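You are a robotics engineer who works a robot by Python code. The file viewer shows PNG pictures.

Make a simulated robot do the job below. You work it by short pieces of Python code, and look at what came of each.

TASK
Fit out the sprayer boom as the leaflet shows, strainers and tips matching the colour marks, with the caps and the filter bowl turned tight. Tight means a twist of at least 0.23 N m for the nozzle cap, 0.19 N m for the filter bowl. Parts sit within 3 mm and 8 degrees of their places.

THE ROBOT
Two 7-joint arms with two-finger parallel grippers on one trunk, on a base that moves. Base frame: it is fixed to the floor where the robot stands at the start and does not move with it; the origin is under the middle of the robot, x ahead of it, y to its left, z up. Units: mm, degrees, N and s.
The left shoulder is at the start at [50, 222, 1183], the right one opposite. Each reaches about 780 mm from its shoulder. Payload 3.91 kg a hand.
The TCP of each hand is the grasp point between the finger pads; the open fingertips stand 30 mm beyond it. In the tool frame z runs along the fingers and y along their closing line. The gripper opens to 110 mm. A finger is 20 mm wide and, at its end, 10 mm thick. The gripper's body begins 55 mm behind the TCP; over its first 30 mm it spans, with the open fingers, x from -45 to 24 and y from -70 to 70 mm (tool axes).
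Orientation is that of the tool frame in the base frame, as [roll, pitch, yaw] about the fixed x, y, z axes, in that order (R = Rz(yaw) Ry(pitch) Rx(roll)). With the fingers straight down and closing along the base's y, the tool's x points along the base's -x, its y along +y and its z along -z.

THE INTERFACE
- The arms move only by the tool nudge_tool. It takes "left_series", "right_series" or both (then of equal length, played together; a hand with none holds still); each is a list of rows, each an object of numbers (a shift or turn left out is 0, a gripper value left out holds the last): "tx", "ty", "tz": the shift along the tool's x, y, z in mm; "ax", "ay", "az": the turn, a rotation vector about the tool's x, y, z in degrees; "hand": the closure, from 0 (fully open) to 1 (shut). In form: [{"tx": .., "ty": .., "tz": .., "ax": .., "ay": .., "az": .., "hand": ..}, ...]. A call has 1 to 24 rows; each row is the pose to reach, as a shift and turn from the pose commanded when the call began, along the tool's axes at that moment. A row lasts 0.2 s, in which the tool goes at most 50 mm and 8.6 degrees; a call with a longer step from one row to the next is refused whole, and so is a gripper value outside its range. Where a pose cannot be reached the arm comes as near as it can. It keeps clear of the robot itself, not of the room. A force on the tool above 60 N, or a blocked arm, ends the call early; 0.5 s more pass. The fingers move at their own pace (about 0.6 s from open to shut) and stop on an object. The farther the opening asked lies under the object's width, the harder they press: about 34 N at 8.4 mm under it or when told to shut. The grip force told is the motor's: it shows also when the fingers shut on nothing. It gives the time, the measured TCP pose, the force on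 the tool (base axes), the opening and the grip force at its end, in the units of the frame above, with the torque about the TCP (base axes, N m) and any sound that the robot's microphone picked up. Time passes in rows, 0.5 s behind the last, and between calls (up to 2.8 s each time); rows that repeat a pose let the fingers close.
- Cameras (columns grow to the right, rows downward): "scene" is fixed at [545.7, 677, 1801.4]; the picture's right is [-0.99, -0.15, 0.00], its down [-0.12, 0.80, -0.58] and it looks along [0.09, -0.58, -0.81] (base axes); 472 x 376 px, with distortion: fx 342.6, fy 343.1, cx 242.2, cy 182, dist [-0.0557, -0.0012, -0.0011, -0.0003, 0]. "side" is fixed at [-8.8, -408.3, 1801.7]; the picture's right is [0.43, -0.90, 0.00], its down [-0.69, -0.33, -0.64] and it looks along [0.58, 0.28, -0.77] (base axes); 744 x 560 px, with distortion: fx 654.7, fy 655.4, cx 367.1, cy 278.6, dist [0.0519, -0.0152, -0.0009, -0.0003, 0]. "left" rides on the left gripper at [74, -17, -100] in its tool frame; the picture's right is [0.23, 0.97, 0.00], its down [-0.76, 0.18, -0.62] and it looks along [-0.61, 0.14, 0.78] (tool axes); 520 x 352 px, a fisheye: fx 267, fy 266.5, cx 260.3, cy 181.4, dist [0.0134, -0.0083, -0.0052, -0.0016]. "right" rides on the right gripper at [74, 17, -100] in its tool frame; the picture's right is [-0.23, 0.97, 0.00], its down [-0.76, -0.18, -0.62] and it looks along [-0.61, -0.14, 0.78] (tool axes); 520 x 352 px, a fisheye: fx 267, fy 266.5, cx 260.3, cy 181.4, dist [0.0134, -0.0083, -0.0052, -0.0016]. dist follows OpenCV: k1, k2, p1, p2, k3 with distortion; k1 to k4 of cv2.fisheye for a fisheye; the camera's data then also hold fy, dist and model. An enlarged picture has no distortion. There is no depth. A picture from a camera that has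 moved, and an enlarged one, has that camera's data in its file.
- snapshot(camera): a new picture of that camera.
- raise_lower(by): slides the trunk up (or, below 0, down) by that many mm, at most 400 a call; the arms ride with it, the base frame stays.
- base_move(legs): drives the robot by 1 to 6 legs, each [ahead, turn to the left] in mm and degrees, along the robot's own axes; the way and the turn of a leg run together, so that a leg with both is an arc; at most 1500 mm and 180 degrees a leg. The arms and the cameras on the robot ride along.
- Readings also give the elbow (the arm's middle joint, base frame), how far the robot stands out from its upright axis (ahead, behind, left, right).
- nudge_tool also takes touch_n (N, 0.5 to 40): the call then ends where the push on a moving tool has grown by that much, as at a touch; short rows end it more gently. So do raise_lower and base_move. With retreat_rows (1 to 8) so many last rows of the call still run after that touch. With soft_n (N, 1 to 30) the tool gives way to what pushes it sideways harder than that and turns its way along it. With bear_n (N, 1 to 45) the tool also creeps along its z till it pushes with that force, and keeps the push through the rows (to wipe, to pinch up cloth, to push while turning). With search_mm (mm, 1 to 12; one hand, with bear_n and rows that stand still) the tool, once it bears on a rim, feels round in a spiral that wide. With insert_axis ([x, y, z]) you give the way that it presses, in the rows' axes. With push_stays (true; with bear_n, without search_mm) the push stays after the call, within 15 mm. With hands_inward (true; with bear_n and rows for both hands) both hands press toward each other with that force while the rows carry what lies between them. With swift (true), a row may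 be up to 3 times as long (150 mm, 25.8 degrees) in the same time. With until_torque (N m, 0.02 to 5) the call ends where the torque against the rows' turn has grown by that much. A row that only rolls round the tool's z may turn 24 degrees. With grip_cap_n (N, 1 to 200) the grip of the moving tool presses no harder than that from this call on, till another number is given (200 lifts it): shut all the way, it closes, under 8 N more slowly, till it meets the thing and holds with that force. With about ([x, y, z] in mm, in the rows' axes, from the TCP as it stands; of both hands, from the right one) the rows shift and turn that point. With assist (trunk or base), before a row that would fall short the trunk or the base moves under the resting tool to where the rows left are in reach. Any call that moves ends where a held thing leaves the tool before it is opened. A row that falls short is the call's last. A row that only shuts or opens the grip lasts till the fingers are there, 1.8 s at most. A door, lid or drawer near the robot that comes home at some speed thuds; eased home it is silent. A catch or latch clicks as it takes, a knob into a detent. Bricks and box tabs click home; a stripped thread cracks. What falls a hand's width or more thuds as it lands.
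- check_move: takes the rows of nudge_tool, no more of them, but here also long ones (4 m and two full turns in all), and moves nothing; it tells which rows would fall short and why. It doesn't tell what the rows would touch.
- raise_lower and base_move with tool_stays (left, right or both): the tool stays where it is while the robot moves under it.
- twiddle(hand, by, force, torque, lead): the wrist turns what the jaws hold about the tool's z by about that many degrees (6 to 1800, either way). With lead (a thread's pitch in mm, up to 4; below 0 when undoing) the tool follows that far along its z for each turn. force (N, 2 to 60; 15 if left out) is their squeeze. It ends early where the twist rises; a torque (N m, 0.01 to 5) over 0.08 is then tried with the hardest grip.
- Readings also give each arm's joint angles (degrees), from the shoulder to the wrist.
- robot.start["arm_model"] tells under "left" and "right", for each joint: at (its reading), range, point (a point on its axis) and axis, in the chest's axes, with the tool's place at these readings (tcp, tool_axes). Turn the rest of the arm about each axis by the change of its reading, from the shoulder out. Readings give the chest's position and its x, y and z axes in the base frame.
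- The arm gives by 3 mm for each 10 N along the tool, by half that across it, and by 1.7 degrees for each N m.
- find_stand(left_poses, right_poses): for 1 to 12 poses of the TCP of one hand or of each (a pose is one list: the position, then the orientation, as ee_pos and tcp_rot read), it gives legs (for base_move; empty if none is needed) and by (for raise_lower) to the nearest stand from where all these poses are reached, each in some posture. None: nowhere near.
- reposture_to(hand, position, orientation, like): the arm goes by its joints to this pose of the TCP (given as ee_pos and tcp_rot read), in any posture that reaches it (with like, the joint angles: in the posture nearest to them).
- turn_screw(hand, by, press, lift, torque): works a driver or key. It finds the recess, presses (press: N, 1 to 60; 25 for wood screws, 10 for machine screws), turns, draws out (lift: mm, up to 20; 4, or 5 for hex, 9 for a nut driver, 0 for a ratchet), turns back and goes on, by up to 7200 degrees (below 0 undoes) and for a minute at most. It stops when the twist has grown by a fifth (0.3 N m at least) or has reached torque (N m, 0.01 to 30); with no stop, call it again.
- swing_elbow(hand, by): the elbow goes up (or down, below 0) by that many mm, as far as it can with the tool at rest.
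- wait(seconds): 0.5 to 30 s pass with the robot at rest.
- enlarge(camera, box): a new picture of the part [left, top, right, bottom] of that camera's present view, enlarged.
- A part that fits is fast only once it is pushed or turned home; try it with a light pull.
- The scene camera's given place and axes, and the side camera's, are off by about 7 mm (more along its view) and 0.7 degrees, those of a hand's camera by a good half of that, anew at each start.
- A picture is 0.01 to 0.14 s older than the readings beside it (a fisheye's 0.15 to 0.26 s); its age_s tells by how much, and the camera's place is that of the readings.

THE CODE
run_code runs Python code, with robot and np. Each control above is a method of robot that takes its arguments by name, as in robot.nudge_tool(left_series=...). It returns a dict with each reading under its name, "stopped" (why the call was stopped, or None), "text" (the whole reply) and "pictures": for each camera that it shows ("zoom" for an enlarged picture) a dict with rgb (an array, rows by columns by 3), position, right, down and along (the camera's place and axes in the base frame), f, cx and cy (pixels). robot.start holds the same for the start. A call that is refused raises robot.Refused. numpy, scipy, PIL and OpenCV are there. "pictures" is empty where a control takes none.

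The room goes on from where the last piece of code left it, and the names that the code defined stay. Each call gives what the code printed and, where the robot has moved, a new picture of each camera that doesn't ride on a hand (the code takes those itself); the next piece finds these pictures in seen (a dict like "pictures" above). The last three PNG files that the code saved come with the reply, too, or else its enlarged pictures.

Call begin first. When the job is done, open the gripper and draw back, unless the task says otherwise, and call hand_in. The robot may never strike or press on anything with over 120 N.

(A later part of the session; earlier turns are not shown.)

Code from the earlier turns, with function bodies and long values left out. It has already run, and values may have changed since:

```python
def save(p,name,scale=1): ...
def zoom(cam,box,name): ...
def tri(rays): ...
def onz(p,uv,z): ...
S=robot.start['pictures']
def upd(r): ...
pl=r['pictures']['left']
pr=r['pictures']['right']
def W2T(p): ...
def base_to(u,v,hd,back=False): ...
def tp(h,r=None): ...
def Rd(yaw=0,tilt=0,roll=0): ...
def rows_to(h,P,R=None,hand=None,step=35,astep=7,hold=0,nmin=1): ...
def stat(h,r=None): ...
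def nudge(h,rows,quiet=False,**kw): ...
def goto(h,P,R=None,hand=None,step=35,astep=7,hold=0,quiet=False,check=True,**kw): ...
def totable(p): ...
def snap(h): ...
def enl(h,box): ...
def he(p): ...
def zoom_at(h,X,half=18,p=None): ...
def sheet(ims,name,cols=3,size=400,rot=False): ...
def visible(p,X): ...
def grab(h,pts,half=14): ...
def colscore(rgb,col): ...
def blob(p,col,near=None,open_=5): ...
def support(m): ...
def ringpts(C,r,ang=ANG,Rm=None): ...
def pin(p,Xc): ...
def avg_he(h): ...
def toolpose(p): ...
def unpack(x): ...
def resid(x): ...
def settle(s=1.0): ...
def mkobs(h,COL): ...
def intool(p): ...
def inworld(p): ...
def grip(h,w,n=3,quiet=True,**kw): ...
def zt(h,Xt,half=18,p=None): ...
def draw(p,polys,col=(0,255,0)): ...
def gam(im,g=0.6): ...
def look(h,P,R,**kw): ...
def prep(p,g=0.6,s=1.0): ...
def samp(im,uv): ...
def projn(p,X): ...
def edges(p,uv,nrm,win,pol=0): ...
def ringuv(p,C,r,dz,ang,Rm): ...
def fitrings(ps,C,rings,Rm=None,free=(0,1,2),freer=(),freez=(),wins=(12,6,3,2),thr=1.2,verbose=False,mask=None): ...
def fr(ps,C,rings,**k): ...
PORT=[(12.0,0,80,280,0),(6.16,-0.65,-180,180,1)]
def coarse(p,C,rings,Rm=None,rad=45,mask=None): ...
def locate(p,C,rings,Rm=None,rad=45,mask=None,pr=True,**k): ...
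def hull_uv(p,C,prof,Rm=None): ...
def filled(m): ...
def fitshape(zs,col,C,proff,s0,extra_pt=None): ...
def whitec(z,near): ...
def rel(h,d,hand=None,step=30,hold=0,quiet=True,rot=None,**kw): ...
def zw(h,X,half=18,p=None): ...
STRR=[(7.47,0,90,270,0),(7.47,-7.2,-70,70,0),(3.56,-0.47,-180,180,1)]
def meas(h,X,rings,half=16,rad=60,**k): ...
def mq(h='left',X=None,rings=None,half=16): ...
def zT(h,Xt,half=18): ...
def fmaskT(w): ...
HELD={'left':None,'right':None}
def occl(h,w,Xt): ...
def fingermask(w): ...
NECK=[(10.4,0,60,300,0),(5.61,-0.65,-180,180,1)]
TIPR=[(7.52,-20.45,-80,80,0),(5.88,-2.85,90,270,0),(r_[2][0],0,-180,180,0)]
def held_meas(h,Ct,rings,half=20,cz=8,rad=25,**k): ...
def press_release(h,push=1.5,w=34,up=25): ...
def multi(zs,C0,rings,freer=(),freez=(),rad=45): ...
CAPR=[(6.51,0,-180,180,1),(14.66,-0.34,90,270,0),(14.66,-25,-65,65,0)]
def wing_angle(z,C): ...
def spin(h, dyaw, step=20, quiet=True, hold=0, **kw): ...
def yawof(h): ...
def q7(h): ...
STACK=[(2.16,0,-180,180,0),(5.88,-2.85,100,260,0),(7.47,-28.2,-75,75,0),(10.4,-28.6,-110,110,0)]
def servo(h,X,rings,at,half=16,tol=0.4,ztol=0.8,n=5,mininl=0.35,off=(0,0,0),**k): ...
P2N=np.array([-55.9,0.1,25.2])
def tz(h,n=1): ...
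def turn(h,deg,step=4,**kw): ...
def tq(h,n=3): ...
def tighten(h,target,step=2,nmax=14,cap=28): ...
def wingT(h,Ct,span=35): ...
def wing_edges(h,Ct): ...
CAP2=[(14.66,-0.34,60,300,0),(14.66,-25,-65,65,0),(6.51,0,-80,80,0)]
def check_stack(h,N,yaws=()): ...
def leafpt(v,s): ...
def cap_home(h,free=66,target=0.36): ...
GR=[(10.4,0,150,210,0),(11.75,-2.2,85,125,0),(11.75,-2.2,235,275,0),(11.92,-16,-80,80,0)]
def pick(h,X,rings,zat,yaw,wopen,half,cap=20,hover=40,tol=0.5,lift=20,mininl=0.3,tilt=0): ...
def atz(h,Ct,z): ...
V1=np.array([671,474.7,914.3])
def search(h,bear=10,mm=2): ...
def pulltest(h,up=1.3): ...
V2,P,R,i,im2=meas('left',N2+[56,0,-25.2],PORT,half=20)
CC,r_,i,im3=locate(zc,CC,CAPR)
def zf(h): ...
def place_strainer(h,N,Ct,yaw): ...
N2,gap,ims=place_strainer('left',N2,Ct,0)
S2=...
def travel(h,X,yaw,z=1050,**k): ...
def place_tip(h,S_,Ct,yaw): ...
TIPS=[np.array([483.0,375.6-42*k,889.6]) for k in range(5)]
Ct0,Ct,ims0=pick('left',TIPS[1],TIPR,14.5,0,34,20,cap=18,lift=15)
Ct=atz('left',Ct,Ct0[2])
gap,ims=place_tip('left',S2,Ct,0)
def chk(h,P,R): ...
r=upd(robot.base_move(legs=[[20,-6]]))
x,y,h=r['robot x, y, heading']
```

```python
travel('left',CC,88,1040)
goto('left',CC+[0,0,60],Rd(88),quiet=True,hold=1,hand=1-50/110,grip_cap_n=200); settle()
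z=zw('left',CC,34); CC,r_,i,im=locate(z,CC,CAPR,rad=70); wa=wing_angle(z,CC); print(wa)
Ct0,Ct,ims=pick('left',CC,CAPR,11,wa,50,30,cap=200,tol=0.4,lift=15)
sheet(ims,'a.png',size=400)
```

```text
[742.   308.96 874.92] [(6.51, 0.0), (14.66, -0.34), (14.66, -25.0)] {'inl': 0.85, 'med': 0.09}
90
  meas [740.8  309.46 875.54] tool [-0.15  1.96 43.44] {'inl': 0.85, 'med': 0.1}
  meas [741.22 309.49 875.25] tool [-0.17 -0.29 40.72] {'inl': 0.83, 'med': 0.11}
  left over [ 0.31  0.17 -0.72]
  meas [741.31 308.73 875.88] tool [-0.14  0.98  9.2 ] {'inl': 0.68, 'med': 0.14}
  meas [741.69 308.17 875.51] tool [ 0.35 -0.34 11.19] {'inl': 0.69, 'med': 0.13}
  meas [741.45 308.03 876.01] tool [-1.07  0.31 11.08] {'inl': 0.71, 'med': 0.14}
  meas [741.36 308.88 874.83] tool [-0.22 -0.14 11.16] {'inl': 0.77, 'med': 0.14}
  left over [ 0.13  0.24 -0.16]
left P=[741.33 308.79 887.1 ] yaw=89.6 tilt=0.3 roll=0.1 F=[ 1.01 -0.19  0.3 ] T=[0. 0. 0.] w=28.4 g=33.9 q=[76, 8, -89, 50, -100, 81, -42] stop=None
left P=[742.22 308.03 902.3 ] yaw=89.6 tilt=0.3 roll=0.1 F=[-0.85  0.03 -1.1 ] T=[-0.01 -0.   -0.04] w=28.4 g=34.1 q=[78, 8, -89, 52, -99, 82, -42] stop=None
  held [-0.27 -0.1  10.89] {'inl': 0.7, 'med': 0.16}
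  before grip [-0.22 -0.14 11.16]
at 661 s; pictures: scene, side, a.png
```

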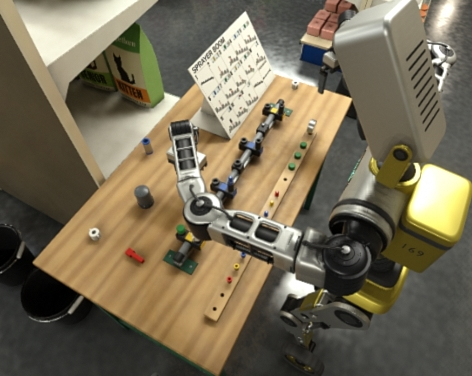

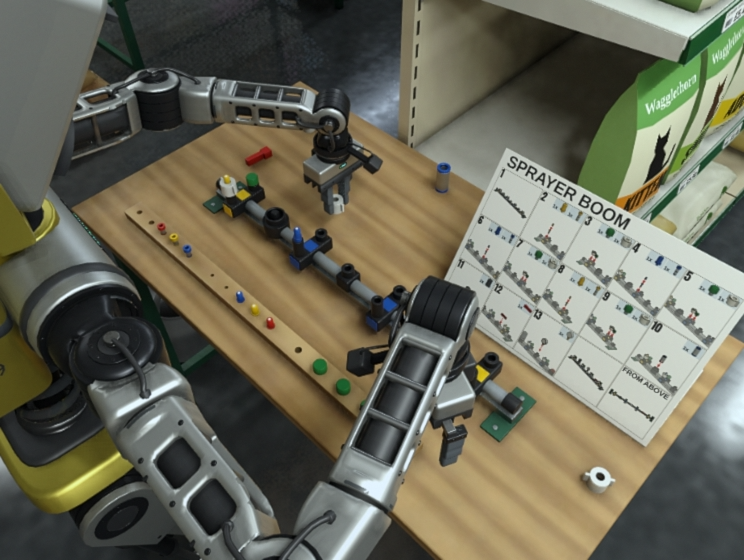

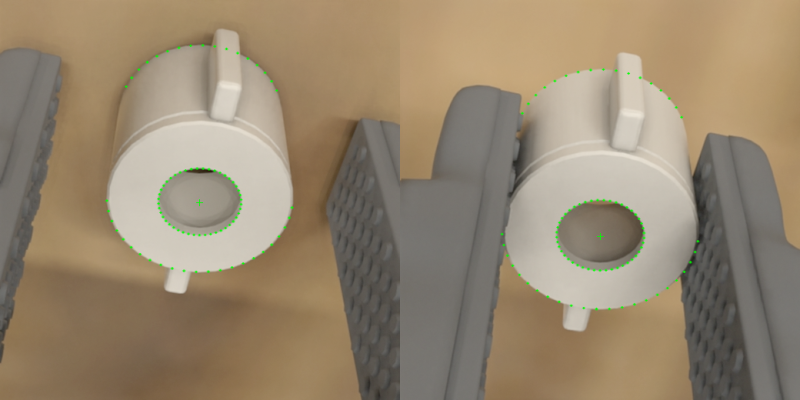

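```python
def tipray(h,N):
    z=zw(h,N+[0,0,22],24); Td,r_,i2,im=locate(z,N+[0,0,28.6],[(2.16,0,-180,180,0),(5.88,-2.85,100,260,0)],pr=False,rad=50)
    return (z['position'],(Td-z['position'])/np.linalg.norm(Td-z['position'])),im[0]
def set_cap(h,N,Ct,yaw,y_first):
    HELD[h]=(Ct[0],Ct[1],[(14.7,Ct[2],Ct[2]+25.3)])
    travel(h,N,y_first,1062); settle()
    r1,ia=tipray(h,N)
    goto(h,N+[0,0,122],Rd(yaw),quiet=True,hold=2); settle()
    r2,ib=tipray(h,N); X,e=tri([r1,r2]); print('tip top',X,e,'rel. neck',X-N)
    assert abs(X[2]-N[2]-28.6)<2 and np.linalg.norm(X[:2]-N[:2])<2.5
    C,im,d=servo(h,N-P2N,PORT,[Ct[0],Ct[1],70],half=20,off=P2N,tol=0.6,n=4,ztol=1.5)
    r=rel(h,d*[0.5,0.5,1]+[0,0,-22],step=2,touch_n=3,quiet=False); settle()
    assert not r['stopped']
    C,im2,d=servo(h,C,PORT,[Ct[0],Ct[1],48],half=20,off=P2N,tol=0.5,n=4,ztol=1.5)
    r=rel(h,d*[0.5,0.5,1]+[0,0,-23],step=1,touch_n=4,quiet=False); settle()
    C,P,R,i,im=meas(h,C,PORT,half=20); nz=(R.T@(C+P2N-P)); print('neck in tool',nz,'cap top over neck',nz[2]-Ct[2])
    if nz[2]-Ct[2]>18.5:
        search(h,8); settle(); C,P,R,i,im=meas(h,C,PORT,half=20); nz=(R.T@(C+P2N-P)); print('neck in tool',nz,'cap top over neck',nz[2]-Ct[2])
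    return nz[2]-Ct[2],[ia,ib,im,zT(h,[0,0,15],32)]
hgt,ims=set_cap('left',N2,Ct,180,90)
sheet(ims,'a.png',size=330,cols=4)
```

```text
tip top [615.72 273.41 970.67] [0.03 0.03] rel. neck [ 1.02 -1.55 30.6 ]
  meas [669.73 273.59 909.39] tool [ 57.2   -2.51 154.39] {'inl': 0.38, 'med': 0.15}
  meas [668.43 275.29 911.14] tool [55.54  1.24 92.02] {'inl': 0.35, 'med': 0.34}
  meas [669.58 273.63 910.78] tool [55.41 -0.75 96.07] {'inl': 0.36, 'med': 0.24}
  left over [-0.15  0.24 -0.81]
left P=[614.25 273.89 984.6 ] yaw=179.8 tilt=-0.0 roll=0.3 F=[ 0.79 -0.16  0.1 ] T=[ 0.01 -0.03  0.  ] w=28.4 g=33.8 q=[84, 18, -87, 92, -96, 91, 79] stop=None
  meas [669.47 274.64 910.88] tool [55.37 -0.29 74.2 ] {'inl': 0.41, 'med': 0.19}
  left over [-0.26 -0.05 -1.  ]
left P=[614.73 275.63 969.2 ] yaw=179.8 tilt=-0.2 roll=0.2 F=[2.44 1.23 0.7 ] T=[ 0.08 -0.1   0.01] w=28.4 g=33.4 q=[82, 18, -88, 92, -98, 90, 79] stop=stopped in row 17 (left hand): the force on the tool changed by as much as was asked; the commanded pose now lies on the row's line, as far along as the tool got
  extra: {'stopped in row 17 (left hand)': "the force on the tool changed by as much as was asked; the commanded pose now lies on the row's line, as far along as the tool got"}
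  meas [669.85 275.46 910.75] tool [54.94  0.   58.86] {'inl': 0.34, 'med': 0.26}
neck in tool [-0.86 -0.09 33.45] cap top over neck 22.552127235542883
  search: {'the left tool went since the first touch': [0.1, 0.1, -0.3]} P [615.86 275.06 967.1 ] meanF [0.96, 0.97, 7.64]
  meas [669.63 274.75 911.18] tool [54.34  0.71 55.25] {'inl': 0.36, 'med': 0.2}
neck in tool [-1.47  0.52 29.87] cap top over neck 18.978044398744952
at 700 s; pictures: scene, side, a.png
```

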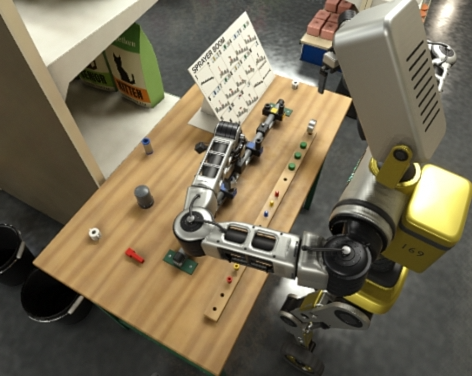

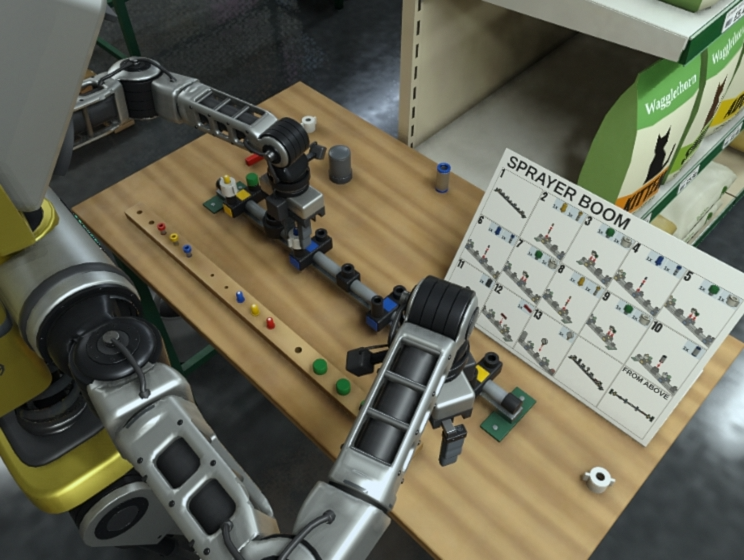

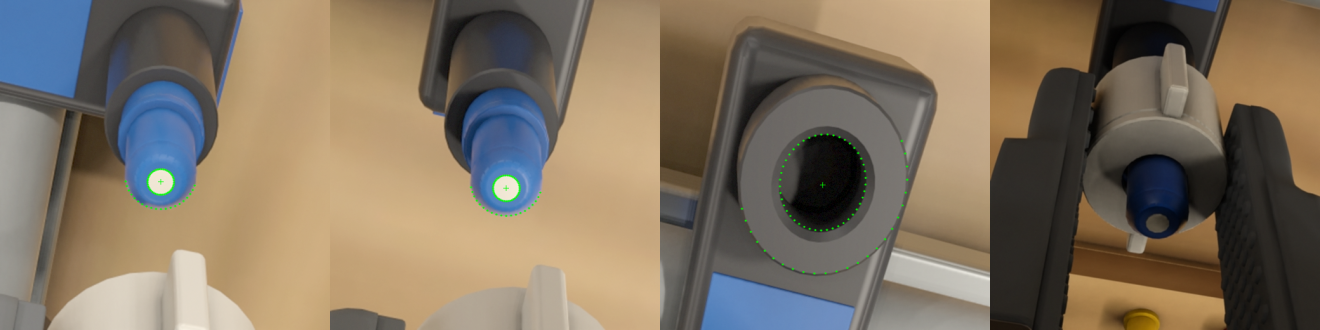

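```python
cap_home('left')
zA=zT('left',[0,0,15],32)
grip('left',50,n=3); HELD['left']=None
rel('left',[0,0,50],step=10,hold=1); settle()
z=zw('left',N2+[0,0,12],32); Cc,r_,i,im=locate(z,N2+[0,0,15],CAP2); print('wing',wing_angle(z,Cc))
ims=check_stack('left',N2,(-80,))
sheet([zA]+ims,'a.png',size=400)
```

```text
turned 65.0 q7=14.2 P=[615.51 273.89 964.5 ] F=[0.73 1.3  3.7 ] Tz=0.08 g=34.5 w=28.4 stop=
  turned 23.8 q7=-9.6 P=[614.6  274.43 964.6 ] F=[-3.38  1.61  3.  ] Tz=0.26 g=33.6 w=28.4 stop=
  turned 11.9 q7=-21.5 P=[613.36 273.07 963.6 ] F=[0.25 0.19 0.8 ] Tz=0.02 g=32.3 w=28.2 stop=stopped in row 11 (left hand): the torque grew by the amount asked; the commanded pose is now the measured one
  total turn 101.10000000000002 yaw 79.19999999999999 (-0.05333333333333334, array([ 0.11, -0.13,  0.21]))
[614.79 274.82 954.7 ] [(14.66, -0.34), (14.66, -25.0), (6.51, 0.0)] {'inl': 0.7, 'med': 0.18}
wing 90
  cap [614.79 274.81 954.73] {'inl': 0.74, 'med': 0.19}
  cap [614.03 274.09 954.54] {'inl': 0.78, 'med': 0.12}
tip top [614.29 274.02 969.08] [0.49 0.49] rel. to cap [-0.12 -0.43 14.45]
at 721 s; pictures: scene, side, a.png
```

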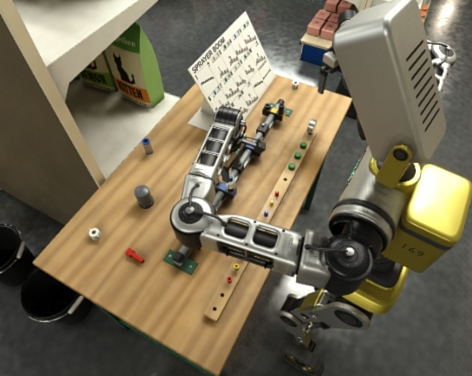

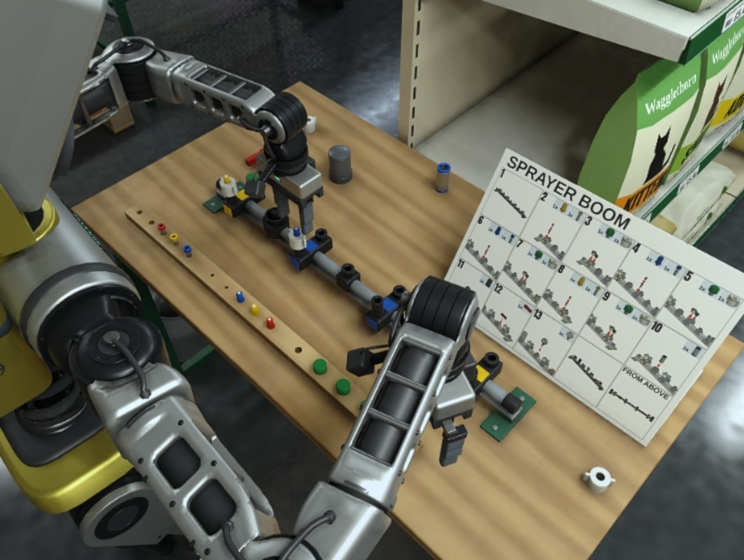

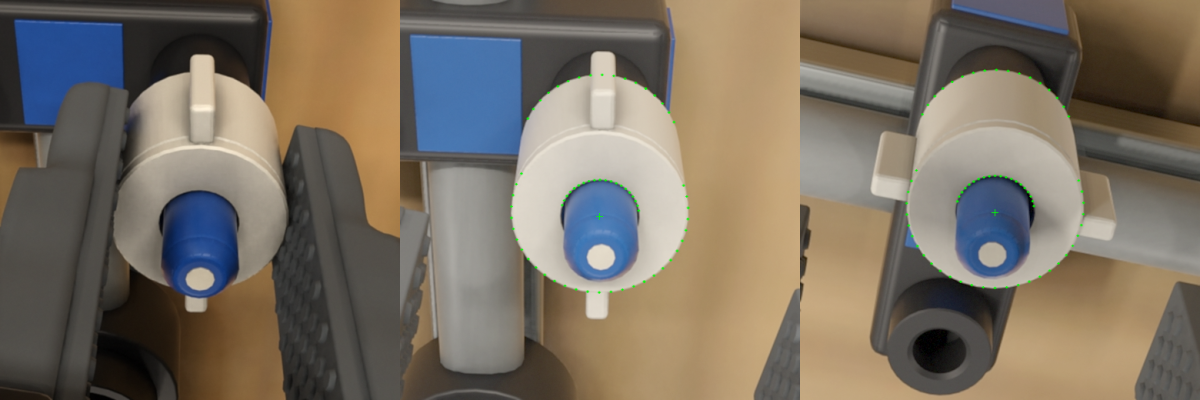

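```python
def place_green(h,V,Ct,yaw):
    HELD[h]=(Ct[0],Ct[1],[(12,Ct[2],Ct[2]+16),(6,Ct[2]+16,Ct[2]+28)])
    travel(h,V,yaw,1040)
    goto(h,V+[0,0,78],Rd(yaw),hold=1,quiet=True); settle()
    C,im,d=servo(h,V,PORT,[Ct[0],Ct[1],75],half=20,tol=0.7,n=3,ztol=1.5)
    rel(h,d*[0.5,0.5,1]+[0,0,-23],step=4,hold=1,touch_n=3); settle()
    C2,im2,d=servo(h,C,PORT+[(12.0,0,-80,80,0)],[Ct[0],Ct[1],52],half=20,tol=0.6,n=3,ztol=2,rad=15,mininl=0.15)
    home=C[2]+0.4+Ct[2]+16
    r=rel(h,d*[0.5,0.5,1]+[0,0,-19],step=1,touch_n=4,quiet=False); settle(); print('  gap',zf(h)-home)
    r=search(h,12); settle(); gap=zf(h)-home; print('  gap',gap)
    return gap,r.get('heard'),[im2,gam(zT(h,[0,0,28],26)['rgb'])]
def finish_green(h,V):
    F=pulltest(h)
    grip(h,42,n=3,grip_cap_n=200); HELD[h]=None
    rel(h,[0,0,35],step=8,hold=1); settle()
    C,P,R,i,im=meas(h,V+[0,0,16.5],GR,half=26); return im
GS=[np.array([481.3,135.4-50*k,885.1]) for k in range(4)]
travel('left',GS[1],-15,1030)
Ct0,Ct,ims0=pick('left',GS[1],GR,17,-15,38,24,cap=200)
Ct=atz('left',Ct,Ct0[2]); print(Ct)
gap,heard,ims=place_green('left',V2,Ct,0)
if gap<2 and heard: ims.append(finish_green('left',V2))
sheet(ims0[1:]+ims,'a.png',size=330,cols=4)
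```

```text
meas [481.53  80.55 884.92] tool [-2.31 -4.28 46.28] {'inl': 0.48, 'med': 0.13}
  meas [481.55  81.01 885.09] tool [-0.46  0.   40.51] {'inl': 0.37, 'med': 0.16}
  left over [ 0.46 -0.13 -0.51]
  meas [480.7   80.13 885.22] tool [-1.25 -0.21 17.54] {'inl': 0.43, 'med': 0.12}
  meas [481.55  80.47 884.61] tool [ 0.96 -0.82 16.37] {'inl': 0.43, 'med': 0.15}
  meas [481.18  80.14 884.99] tool [-0.15  0.24 16.44] {'inl': 0.44, 'med': 0.2}
  left over [0.18 0.23 0.56]
left P=[480.87  79.87 900.3 ] yaw=-14.8 tilt=-0.0 roll=-0.0 F=[ 0.06  0.13 -0.3 ] T=[ 0.01 -0.04  0.  ] w=22.4 g=33.9 q=[78, -20, -101, 71, -98, 80, -96] stop=None
left P=[481.63  81.07 920.6 ] yaw=-14.8 tilt=-0.0 roll=-0.0 F=[ 0.41  0.35 -0.2 ] T=[0.02 0.02 0.  ] w=22.4 g=34.4 q=[81, -20, -99, 73, -97, 82, -96] stop=None
  held [-0.77  0.29 17.21] {'inl': 0.37, 'med': 0.14}
  before grip [-0.15  0.24 16.44]
[-0.24  0.17 16.44]
  meas [670.79 274.67 914.2 ] tool [ 2.41  0.45 79.52] {'inl': 0.81, 'med': 0.07}
  meas [670.25 274.71 913.58] tool [-0.44  1.93 73.77] {'inl': 0.69, 'med': 0.08}
  meas [670.47 274.86 913.71] tool [ 0.03  0.62 74.78] {'inl': 0.71, 'med': 0.07}
  left over [-0.17  0.16  0.22]
  meas [670.23 274.99 914.2 ] tool [ 0.24  1.03 51.57] {'inl': 0.43, 'med': 0.1}
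  meas [670.26 274.97 914.12] tool [ 0.2   1.   51.66] {'inl': 0.41, 'med': 0.09}
  meas [670.57 274.13 913.97] tool [-0.22  0.13 52.63] {'inl': 0.39, 'med': 0.09}
  left over [ 0.03 -0.19 -0.63]
left P=[670.48 274.68 954.5 ] yaw=0.2 tilt=0.1 roll=-0.4 F=[-0.03  0.41 -1.6 ] T=[ 0.01 -0.02  0.03] w=22.4 g=34.3 q=[84, 14, -92, 76, -95, 85, -112] stop=stopped in row 15 (left hand): the force on the tool changed by as much as was asked; the commanded pose now lies on the row's line, as far along as the tool got
  extra: {'stopped in row 15 (left hand)': "the force on the tool changed by as much as was asked; the commanded pose now lies on the row's line, as far along as the tool got"}
  gap 6.937952731600717
  search: {'the left tool went since the first touch': [-0.1, 0.4, -4.3], 'heard': 'snap', 'stopped in row 4 (left hand)': 'it sank and bears again, or is held from two sides; the commanded pose is now the measured one'} P [669.18 275.72 948.6 ] meanF [-0.83, 3.13, 7.26]
  gap 1.937609009414814
  pull force [-2.45 -1.34 -2.35]
  meas [669.54 275.08 932.52] tool [-0.04 -0.   50.42] {'inl': 0.61, 'med': 0.16}
at 776 s; pictures: scene, side, a.png
```

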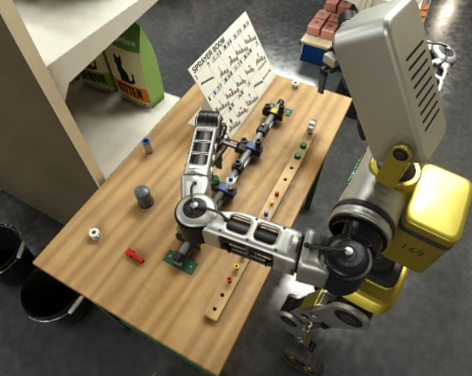

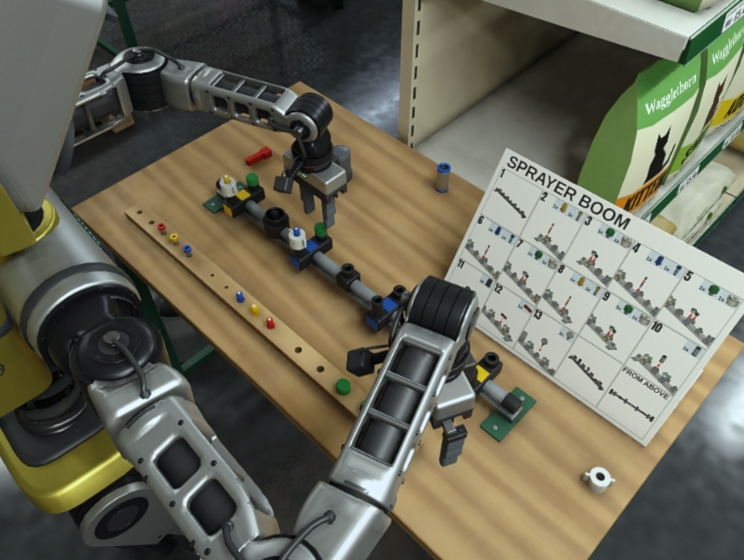

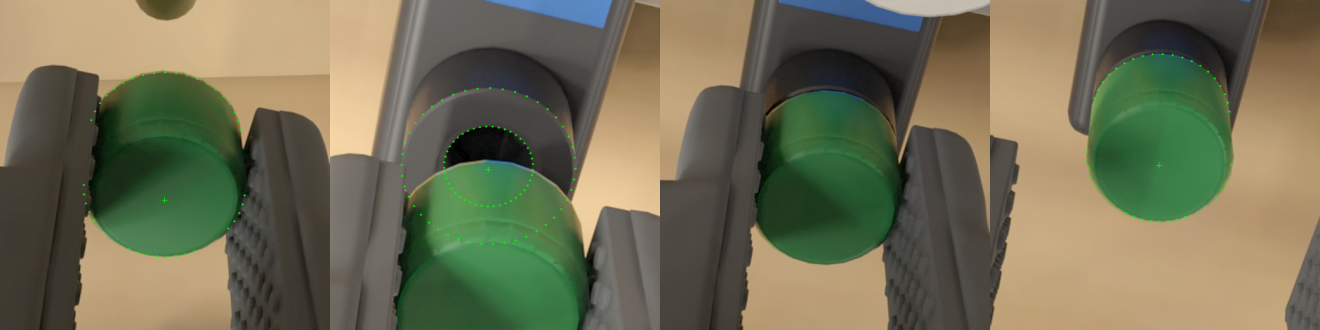

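```python
def sidez(X,half=30,cam='side'):
    return zoom_at(cam,X,half,totable(robot.snapshot(camera=cam)['pictures'][cam]))
za=zw('left',V2+[0,0,8],22)
grip('left',0,n=4)
r=rel('left',[0,0,-24],step=1.5,touch_n=3,quiet=False); settle(); z0=zf('left')
r=nudge('left',[dict(tz=0)]*12,bear_n=20); print(r.get('heard'),zf('left'),z0)
rel('left',[0,0,30],step=6,hold=1); grip('left',42,n=3); settle()
C,P,R,i,im=meas('left',V2+[0,0,17.5],GR,half=26)
goto('left',[640,330,1020],Rd(0),quiet=True,hold=1)
goto('left',[700,330,985],Rd(0),quiet=True,hold=1); settle()
p=look('left',[671,385,975],Rd(90,20),quiet=True,hand=0)
zb=zw('left',V1+[0,0,5],22,p)
sheet([gam(za['rgb']),im,gam(zb['rgb']),gam(sidez(V2+[0,0,8])['rgb'])],'a.png',size=400,cols=2)
```

```text
left P=[669.94 275.97 963.9 ] yaw=-0.9 tilt=0.1 roll=-0.7 F=[-1.55  0.54  0.5 ] T=[0.01 0.01 0.02] w=0.0 g=25.6 q=[85, 14, -91, 77, -94, 86, -113] stop=stopped in row 16 (left hand): the force on the tool changed by as much as was asked; the commanded pose now lies on the row's line, as far along as the tool got
  extra: {'stopped in row 16 (left hand)': "the force on the tool changed by as much as was asked; the commanded pose now lies on the row's line, as far along as the tool got"}
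left P=[669.56 273.95 962.1 ] yaw=-0.8 tilt=0.4 roll=-0.6 F=[-1.67  3.13 20.5 ] T=[0.23 0.15 0.02] w=0.0 g=25.8 q=[84, 14, -91, 76, -95, 86, -113] stop=None
None 961.6507136713134 962.2792908464089
  meas [669.47 275.08 932.45] tool [ 0.88 -0.2  49.08] {'inl': 0.6, 'med': 0.19}
at 795 s; pictures: scene, side, a.png
```

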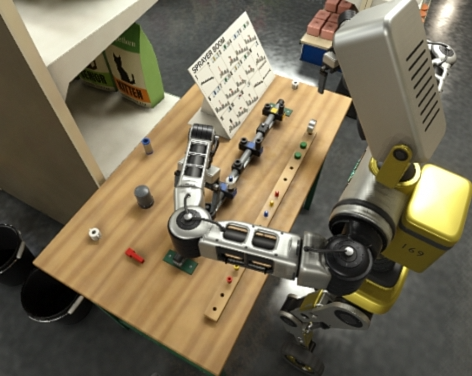

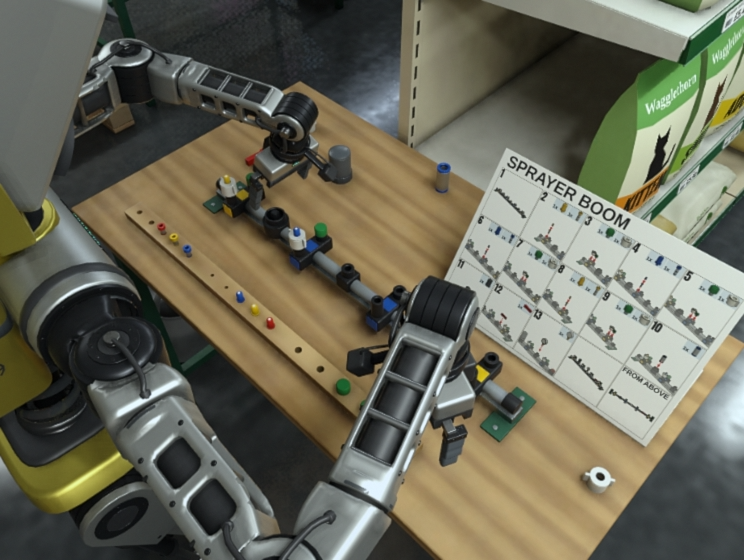

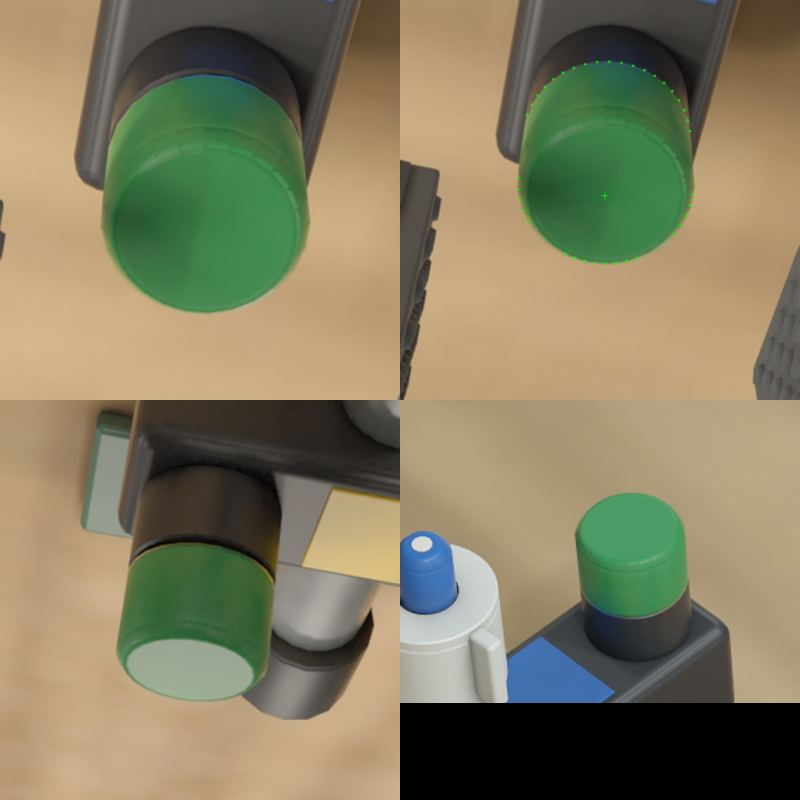

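```python
print('legs',W2T(onz(pl,np.array([460,112])/1.5,0)),W2T(onz(pr,np.array([277,52])/1.5,0)),W2T(onz(pr,np.array([592,93])/1.5,0)),W2T(onz(S['side'],(190,408),0)))
goto('left',[640,385,1060],Rd(20),quiet=True,hold=2)
goto('left',[560,420,1080],Rd(0),quiet=True,hold=2)
goto('right',[440,-40,1140],Rd(-5),hold=2)
r=settle(); print(r['stands out'],r['trunk travel left (down, up)'])
p=snap('right'); save(p,'a.png',1.4)
```

```text
legs [440.52 707.09   0.  ] [ 440.39 -348.98    0.  ] [446.09 700.66   0.  ] [456.53 692.44   0.  ]
right P=[ 440.13  -39.39 1139.8 ] yaw=-5.2 tilt=-0.0 roll=-0.2 F=[0.28 0.09 0.3 ] T=[0.   0.   0.03] w=110.0 g=0.0 q=[92, 79, -61, 130, -69, 113, -125] stop=None
[415.0, 293.0, 488.0, 577.0] [-442.0, 40.0]
at 802 s; pictures: scene, side, a.png
```

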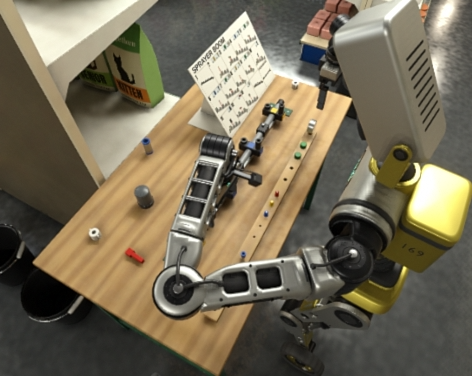

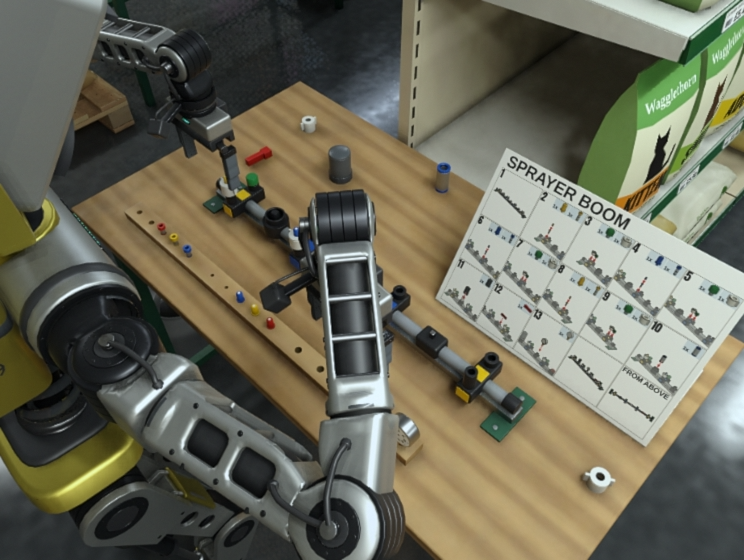

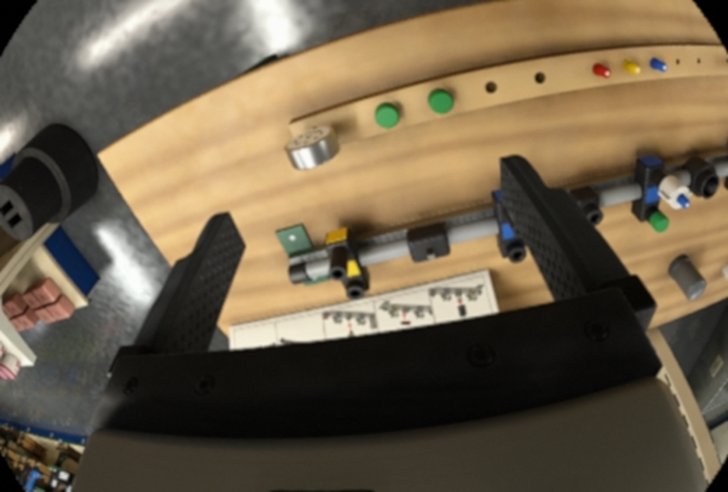

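```python
r=base_to(180,40,0); settle(); stat('left'); stat('right')
N3=np.array([614.3,74.5,939.6])
goto('left',[615,75,1030],Rd(0),quiet=True,hold=2)
p=look('left',[615,75,1010],Rd(0))
N3,P,R,i,im=meas('left',N3,NECK,half=22)
V3,P,R,i,im2=meas('left',N3-P2N,PORT,half=20)
sheet([im,im2,p],'a.png',size=400)
```

```text
[[0.0, -84.88938674542328], [251.61040618700974, 0.0], [0.0, 89.9893867454233]] None base(u,v,hd) [190.34  51.62] 4.3000000000000025
left P=[ 546.68  240.03 1078.1 ] yaw=9.1 tilt=-0.1 roll=0.0 F=[-0.19 -0.38  0.9 ] T=[-0.01 -0.   -0.02] w=110.1 g=0.1 q=[95, 47, -82, 119, -81, 99, -102] stop=None
right P=[ 499.66 -232.89 1139.1 ] yaw=4.4 tilt=-0.0 roll=-0.2 F=[-0.22 -0.28 -0.3 ] T=[ 0.03  0.02 -0.02] w=110.0 g=0.1 q=[92, 79, -61, 130, -69, 113, -125] stop=None
left P=[ 615.84   74.92 1010.8 ] yaw=-0.2 tilt=0.1 roll=0.1 F=[-0.25  0.13  0.2 ] T=[-0.01 -0.    0.  ] w=110.1 g=0.0 q=[88, 13, -88, 91, -92, 92, -107] stop=None
  meas [613.06  75.03 939.14] tool [ 2.81 -0.26 70.74] {'inl': 0.83, 'med': 0.07}
  meas [670.2   74.98 913.49] tool [-54.3   -0.1   96.47] {'inl': 0.82, 'med': 0.08}
at 815 s; pictures: scene, side, a.png
```

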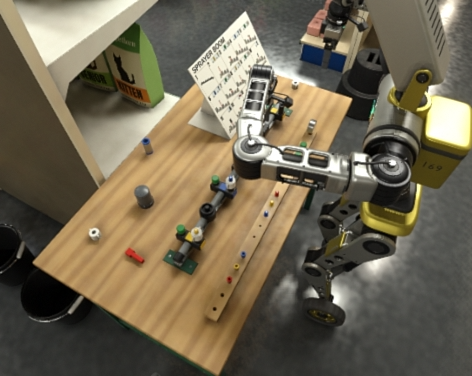

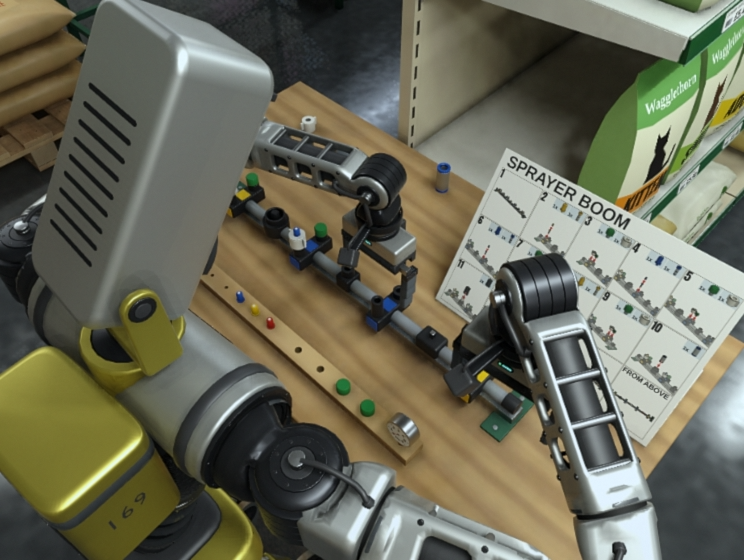

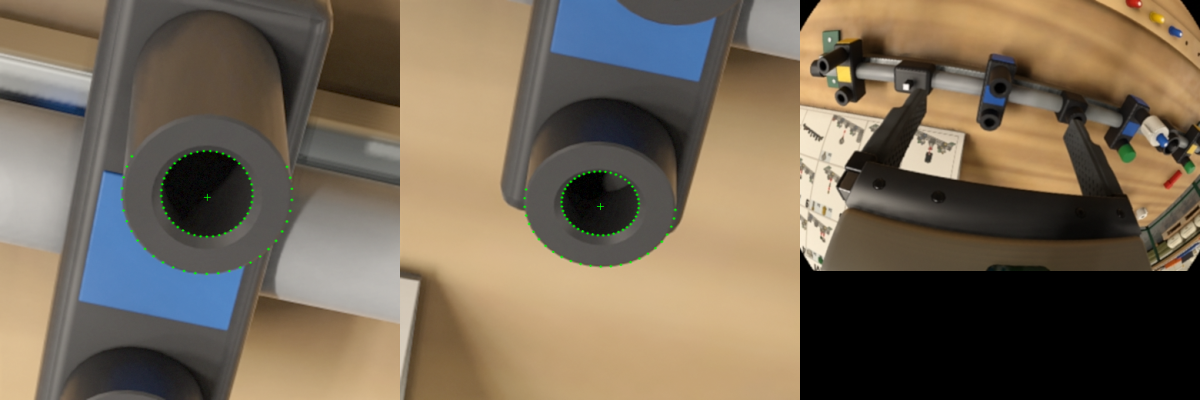

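```python
N3=np.array([613.8,75.0,939.4]); V3=N3-P2N
travel('left',[500,300],10,1050)
travel('left',[483,447.7],20,1030)
Ct0,Ct,ims0=pick('left',[482.8,447.7,890.5],STRR,23.6,20,34,16,cap=18,lift=25)
Ct=atz('left',Ct,Ct0[2]); print(Ct)
sheet(ims0,'a.png',size=330)
N3,gap,ims=place_strainer('left',N3,Ct,0)
if gap<1.5:
    press_release('left'); S3,P,R,i,im=meas('left',N3+[0,0,7.6],STRR); ims.append(im)
sheet(ims0[1:]+ims,'a.png',size=330,cols=4)
```

```text
meas [482.19 447.81 889.76] tool [ 3.22  2.79 45.93] {'inl': 0.62, 'med': 0.15}
  meas [482.58 448.04 890.28] tool [ 0.22 -0.97 40.03] {'inl': 0.65, 'med': 0.15}
  meas [482.69 448.45 890.35] tool [-0.8  -0.88 39.09] {'inl': 0.66, 'med': 0.15}
  left over [ 1.07 -0.5   0.9 ]
  meas [482.88 448.56 890.02] tool [-0.81 -0.17 22.32] {'inl': 0.71, 'med': 0.14}
  meas [482.34 448.58 890.42] tool [ 0.22 -0.28 23.3 ] {'inl': 0.62, 'med': 0.14}
  left over [-0.12 -0.37  0.29]
left P=[482.24 449.29 913.8 ] yaw=20.1 tilt=0.1 roll=0.3 F=[-0.63  0.    0.9 ] T=[-0.03 -0.01  0.01] w=13.9 g=16.0 q=[69, 87, -89, 121, -102, 73, -128] stop=None
left P=[483.12 447.9  939.9 ] yaw=20.1 tilt=0.2 roll=0.3 F=[ 0.57  0.82 -0.1 ] T=[ 0.01 -0.02  0.  ] w=13.9 g=15.2 q=[71, 88, -86, 123, -99, 77, -128] stop=None
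  held [ 0.01  0.18 23.59] {'inl': 0.41, 'med': 0.31}
  before grip [ 0.22 -0.28 23.3 ]
[ 0.2   0.14 23.3 ]
  meas [613.15  75.67 939.36] tool [ 2.2  -2.7  86.84] {'inl': 0.83, 'med': 0.08}
  meas [612.49  75.63 939.88] tool [ 0.2  -0.02 85.47] {'inl': 0.75, 'med': 0.08}
  left over [ 0.09 -0.13 -0.47]
  meas [613.88  74.73 939.58] tool [ 0.05 -0.08 66.  ] {'inl': 0.42, 'med': 0.09}
  left over [ 0.2  -0.21 -1.  ]
left P=[614.    75.36 993.4 ] yaw=-0.0 tilt=-0.0 roll=0.0 F=[-0.66 -0.22 -0.4 ] T=[ 0.   -0.01  0.  ] w=13.9 g=15.7 q=[82, 13, -85, 91, -97, 93, -107] stop=None
left P=[613.53  75.2  969.5 ] yaw=-0.0 tilt=0.1 roll=0.1 F=[ 0.82  0.06 -0.6 ] T=[ 0.04 -0.03  0.03] w=13.9 g=15.9 q=[80, 13, -87, 91, -99, 91, -107] stop=stopped in row 17 (left hand): the force on the tool changed by as much as was asked; the commanded pose now lies on the row's line, as far along as the tool got
  extra: {'stopped in row 17 (left hand)': "the force on the tool changed by as much as was asked; the commanded pose now lies on the row's line, as far along as the tool got"}
  gap -1.2750495970221891
left P=[613.4   75.27 969.5 ] yaw=-0.0 tilt=0.2 roll=0.0 F=[1.39 0.88 4.6 ] T=[ 0.08 -0.03 -0.01] w=13.9 g=15.9 q=[80, 13, -87, 91, -100, 91, -106] stop=None
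left P=[613.5  75.3 969.5] yaw=-0.0 tilt=0.1 roll=0.0 F=[0.54 0.6  2.6 ] T=[ 0.03 -0.01 -0.01] w=13.9 g=15.5 q=[80, 13, -87, 91, -99, 91, -107] stop=None
  meas [613.13  74.75 946.01] tool [ 0.99 -0.32 48.77] {'inl': 0.76, 'med': 0.11}
at 858 s; pictures: scene, side, a.png
```

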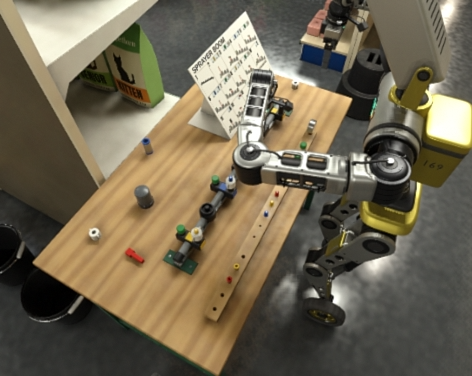

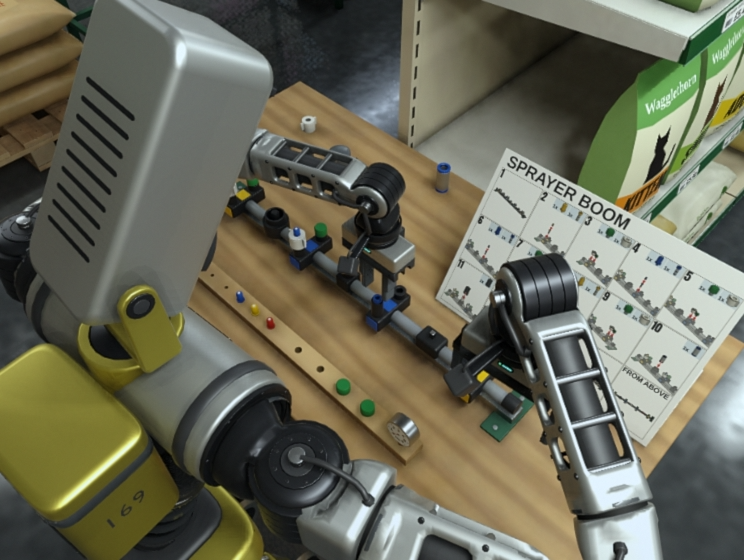

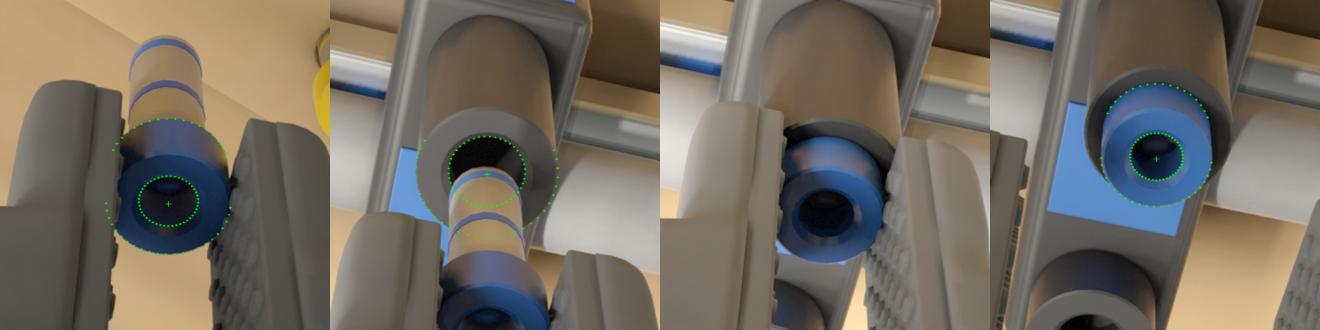

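```python
travel('left',TIPS[2],0,1020)
Ct0,Ct,ims0=pick('left',TIPS[2],TIPR,14.5,0,34,20,cap=18,lift=15)
Ct=atz('left',Ct,Ct0[2]); print(Ct)
sheet(ims0,'a.png',size=330)
gap,ims=place_tip('left',S3,Ct,0)
if gap<1.5:
    press_release('left',up=30); T3,P,R,i,im=meas('left',S3+[0,0,21],STACK,half=24); ims.append(im)
sheet(ims0[1:]+ims,'a.png',size=330,cols=4)
```

```text
meas [482.84 290.94 889.12] tool [ 2.44  3.66 42.98] {'inl': 0.5, 'med': 0.17}
  meas [483.21 291.8  888.99] tool [-0.39  0.06 39.28] {'inl': 0.55, 'med': 0.19}
  left over [0.39 0.08 0.72]
  meas [482.52 291.04 889.48] tool [-0.38 -0.83 14.13] {'inl': 0.58, 'med': 0.14}
  meas [482.46 291.58 889.38] tool [ 0.09  0.08 14.21] {'inl': 0.6, 'med': 0.14}
  left over [-0.06  0.06  0.29]
left P=[482.74 291.58 904.4 ] yaw=-0.0 tilt=-0.1 roll=0.2 F=[-0.32 -0.32  0.8 ] T=[-0.03 -0.01 -0.02] w=10.6 g=16.7 q=[67, 63, -90, 130, -112, 81, -114] stop=None
left P=[482.36 291.14 918.5 ] yaw=-0.0 tilt=-0.0 roll=0.2 F=[-0.22  0.03 -0.3 ] T=[-0.01  0.02  0.  ] w=10.6 g=17.5 q=[68, 63, -89, 132, -109, 83, -114] stop=None
  held [-0.09  0.18 14.28] {'inl': 0.47, 'med': 0.14}
  before grip [ 0.09  0.08 14.21]
[-0.04  0.17 14.21]
  meas [612.5   74.94 946.52] tool [-0.06  1.14 58.59] {'inl': 0.52, 'med': 0.14}
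  meas [612.74  74.5  946.32] tool [-0.75 -0.1  55.54] {'inl': 0.38, 'med': 0.15}
  meas [612.79  75.74 946.72] tool [ 0.1  -0.56 56.69] {'inl': 0.51, 'med': 0.13}
  left over [-0.09 -0.86  0.03]
  meas [612.92  73.66 946.78] tool [-0.71 -1.33 46.3 ] {'inl': 0.26, 'med': 0.08}
  meas [612.27  74.31 946.8 ] tool [ 0.06  0.51 47.55] {'inl': 0.35, 'med': 0.06}
  left over [-0.07  0.24 -0.83]
left P=[612.77  72.11 981.3 ] yaw=0.1 tilt=0.1 roll=-0.3 F=[-1.04 -0.03  0.5 ] T=[-0.01 -0.01  0.01] w=10.6 g=16.3 q=[82, 13, -86, 91, -98, 92, -106] stop=stopped in row 15 (left hand): the force on the tool changed by as much as was asked; the commanded pose now lies on the row's line, as far along as the tool got
  extra: {'stopped in row 15 (left hand)': "the force on the tool changed by as much as was asked; the commanded pose now lies on the row's line, as far along as the tool got"}
  gap -0.1810930855034485
left P=[612.77  72.11 981.2 ] yaw=0.1 tilt=0.1 roll=-0.3 F=[0.57 0.82 4.6 ] T=[0.01 0.03 0.05] w=10.6 g=16.9 q=[82, 13, -86, 91, -98, 92, -106] stop=None
left P=[613.37  74.41 982.6 ] yaw=-0.0 tilt=0.1 roll=-0.3 F=[-0.6   0.22  0.2 ] T=[-0.01  0.03  0.03] w=10.6 g=16.9 q=[82, 13, -86, 91, -98, 92, -106] stop=None
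  meas [612.91  74.29 967.38] tool [-0.17 -0.01 43.61] {'inl': 0.41, 'med': 0.18}
at 896 s; pictures: scene, side, a.png
```

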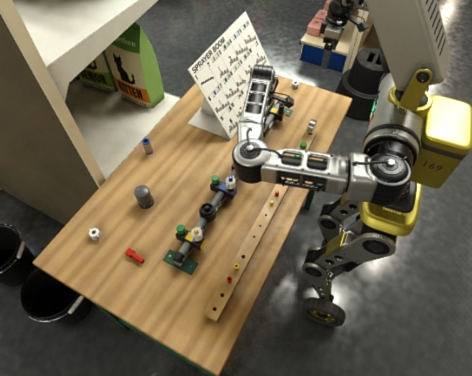

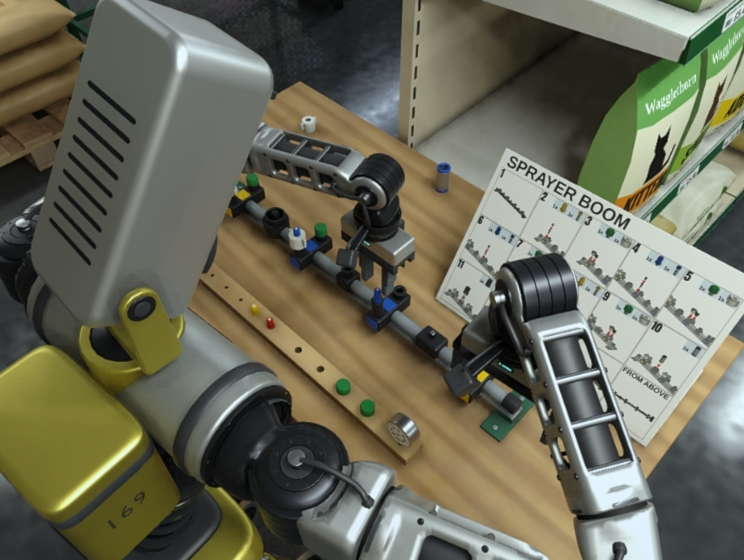

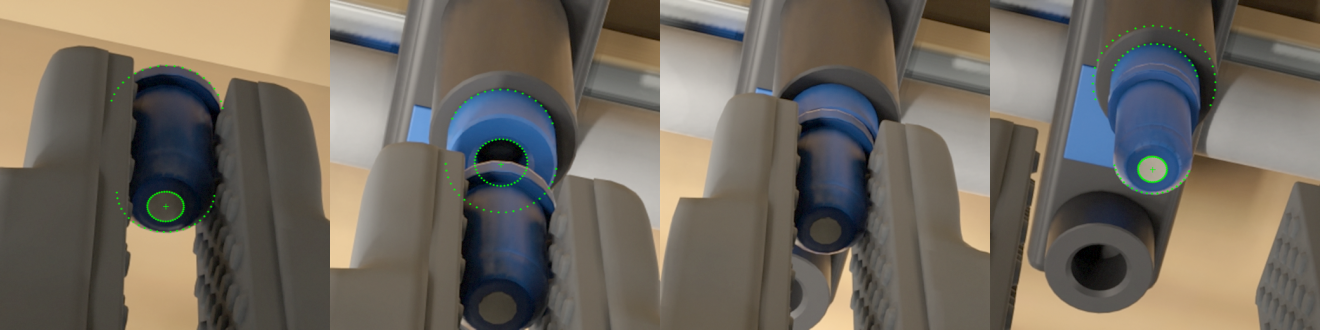

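```python
goto('left',[600,100,1080],Rd(0),quiet=True,hold=2)
goto('left',[560,300,1080],Rd(20),quiet=True,hold=2)
r=base_to(180,440,-78,back=True); settle(); stat('left'); stat('right')
zs=zoom('scene',[0,0,236,260],'a.png'); zs2=zoom('side',[290,0,744,260],'b.png')
```

```text
[[0.0, -92.76122740669041], [-388.4897598896597, 0.0], [0.0, 10.461227406690398]] None base(u,v,hd) [178.88 448.49] -77.6
left P=[ 477.95  115.26 1079.1 ] yaw=-61.4 tilt=-0.1 roll=0.1 F=[-0.   -0.32 -0.5 ] T=[ 0.01 -0.01  0.04] w=33.6 g=0.0 q=[89, 56, -76, 116, -85, 102, -103] stop=None
right P=[ -57.62   98.13 1139.2 ] yaw=-77.4 tilt=-0.1 roll=-0.3 F=[0.06 0.13 0.6 ] T=[-0.03  0.01  0.01] w=110.0 g=0.0 q=[92, 79, -62, 130, -70, 112, -126] stop=None
at 908 s; pictures: scene, side, a.png, b.png
```

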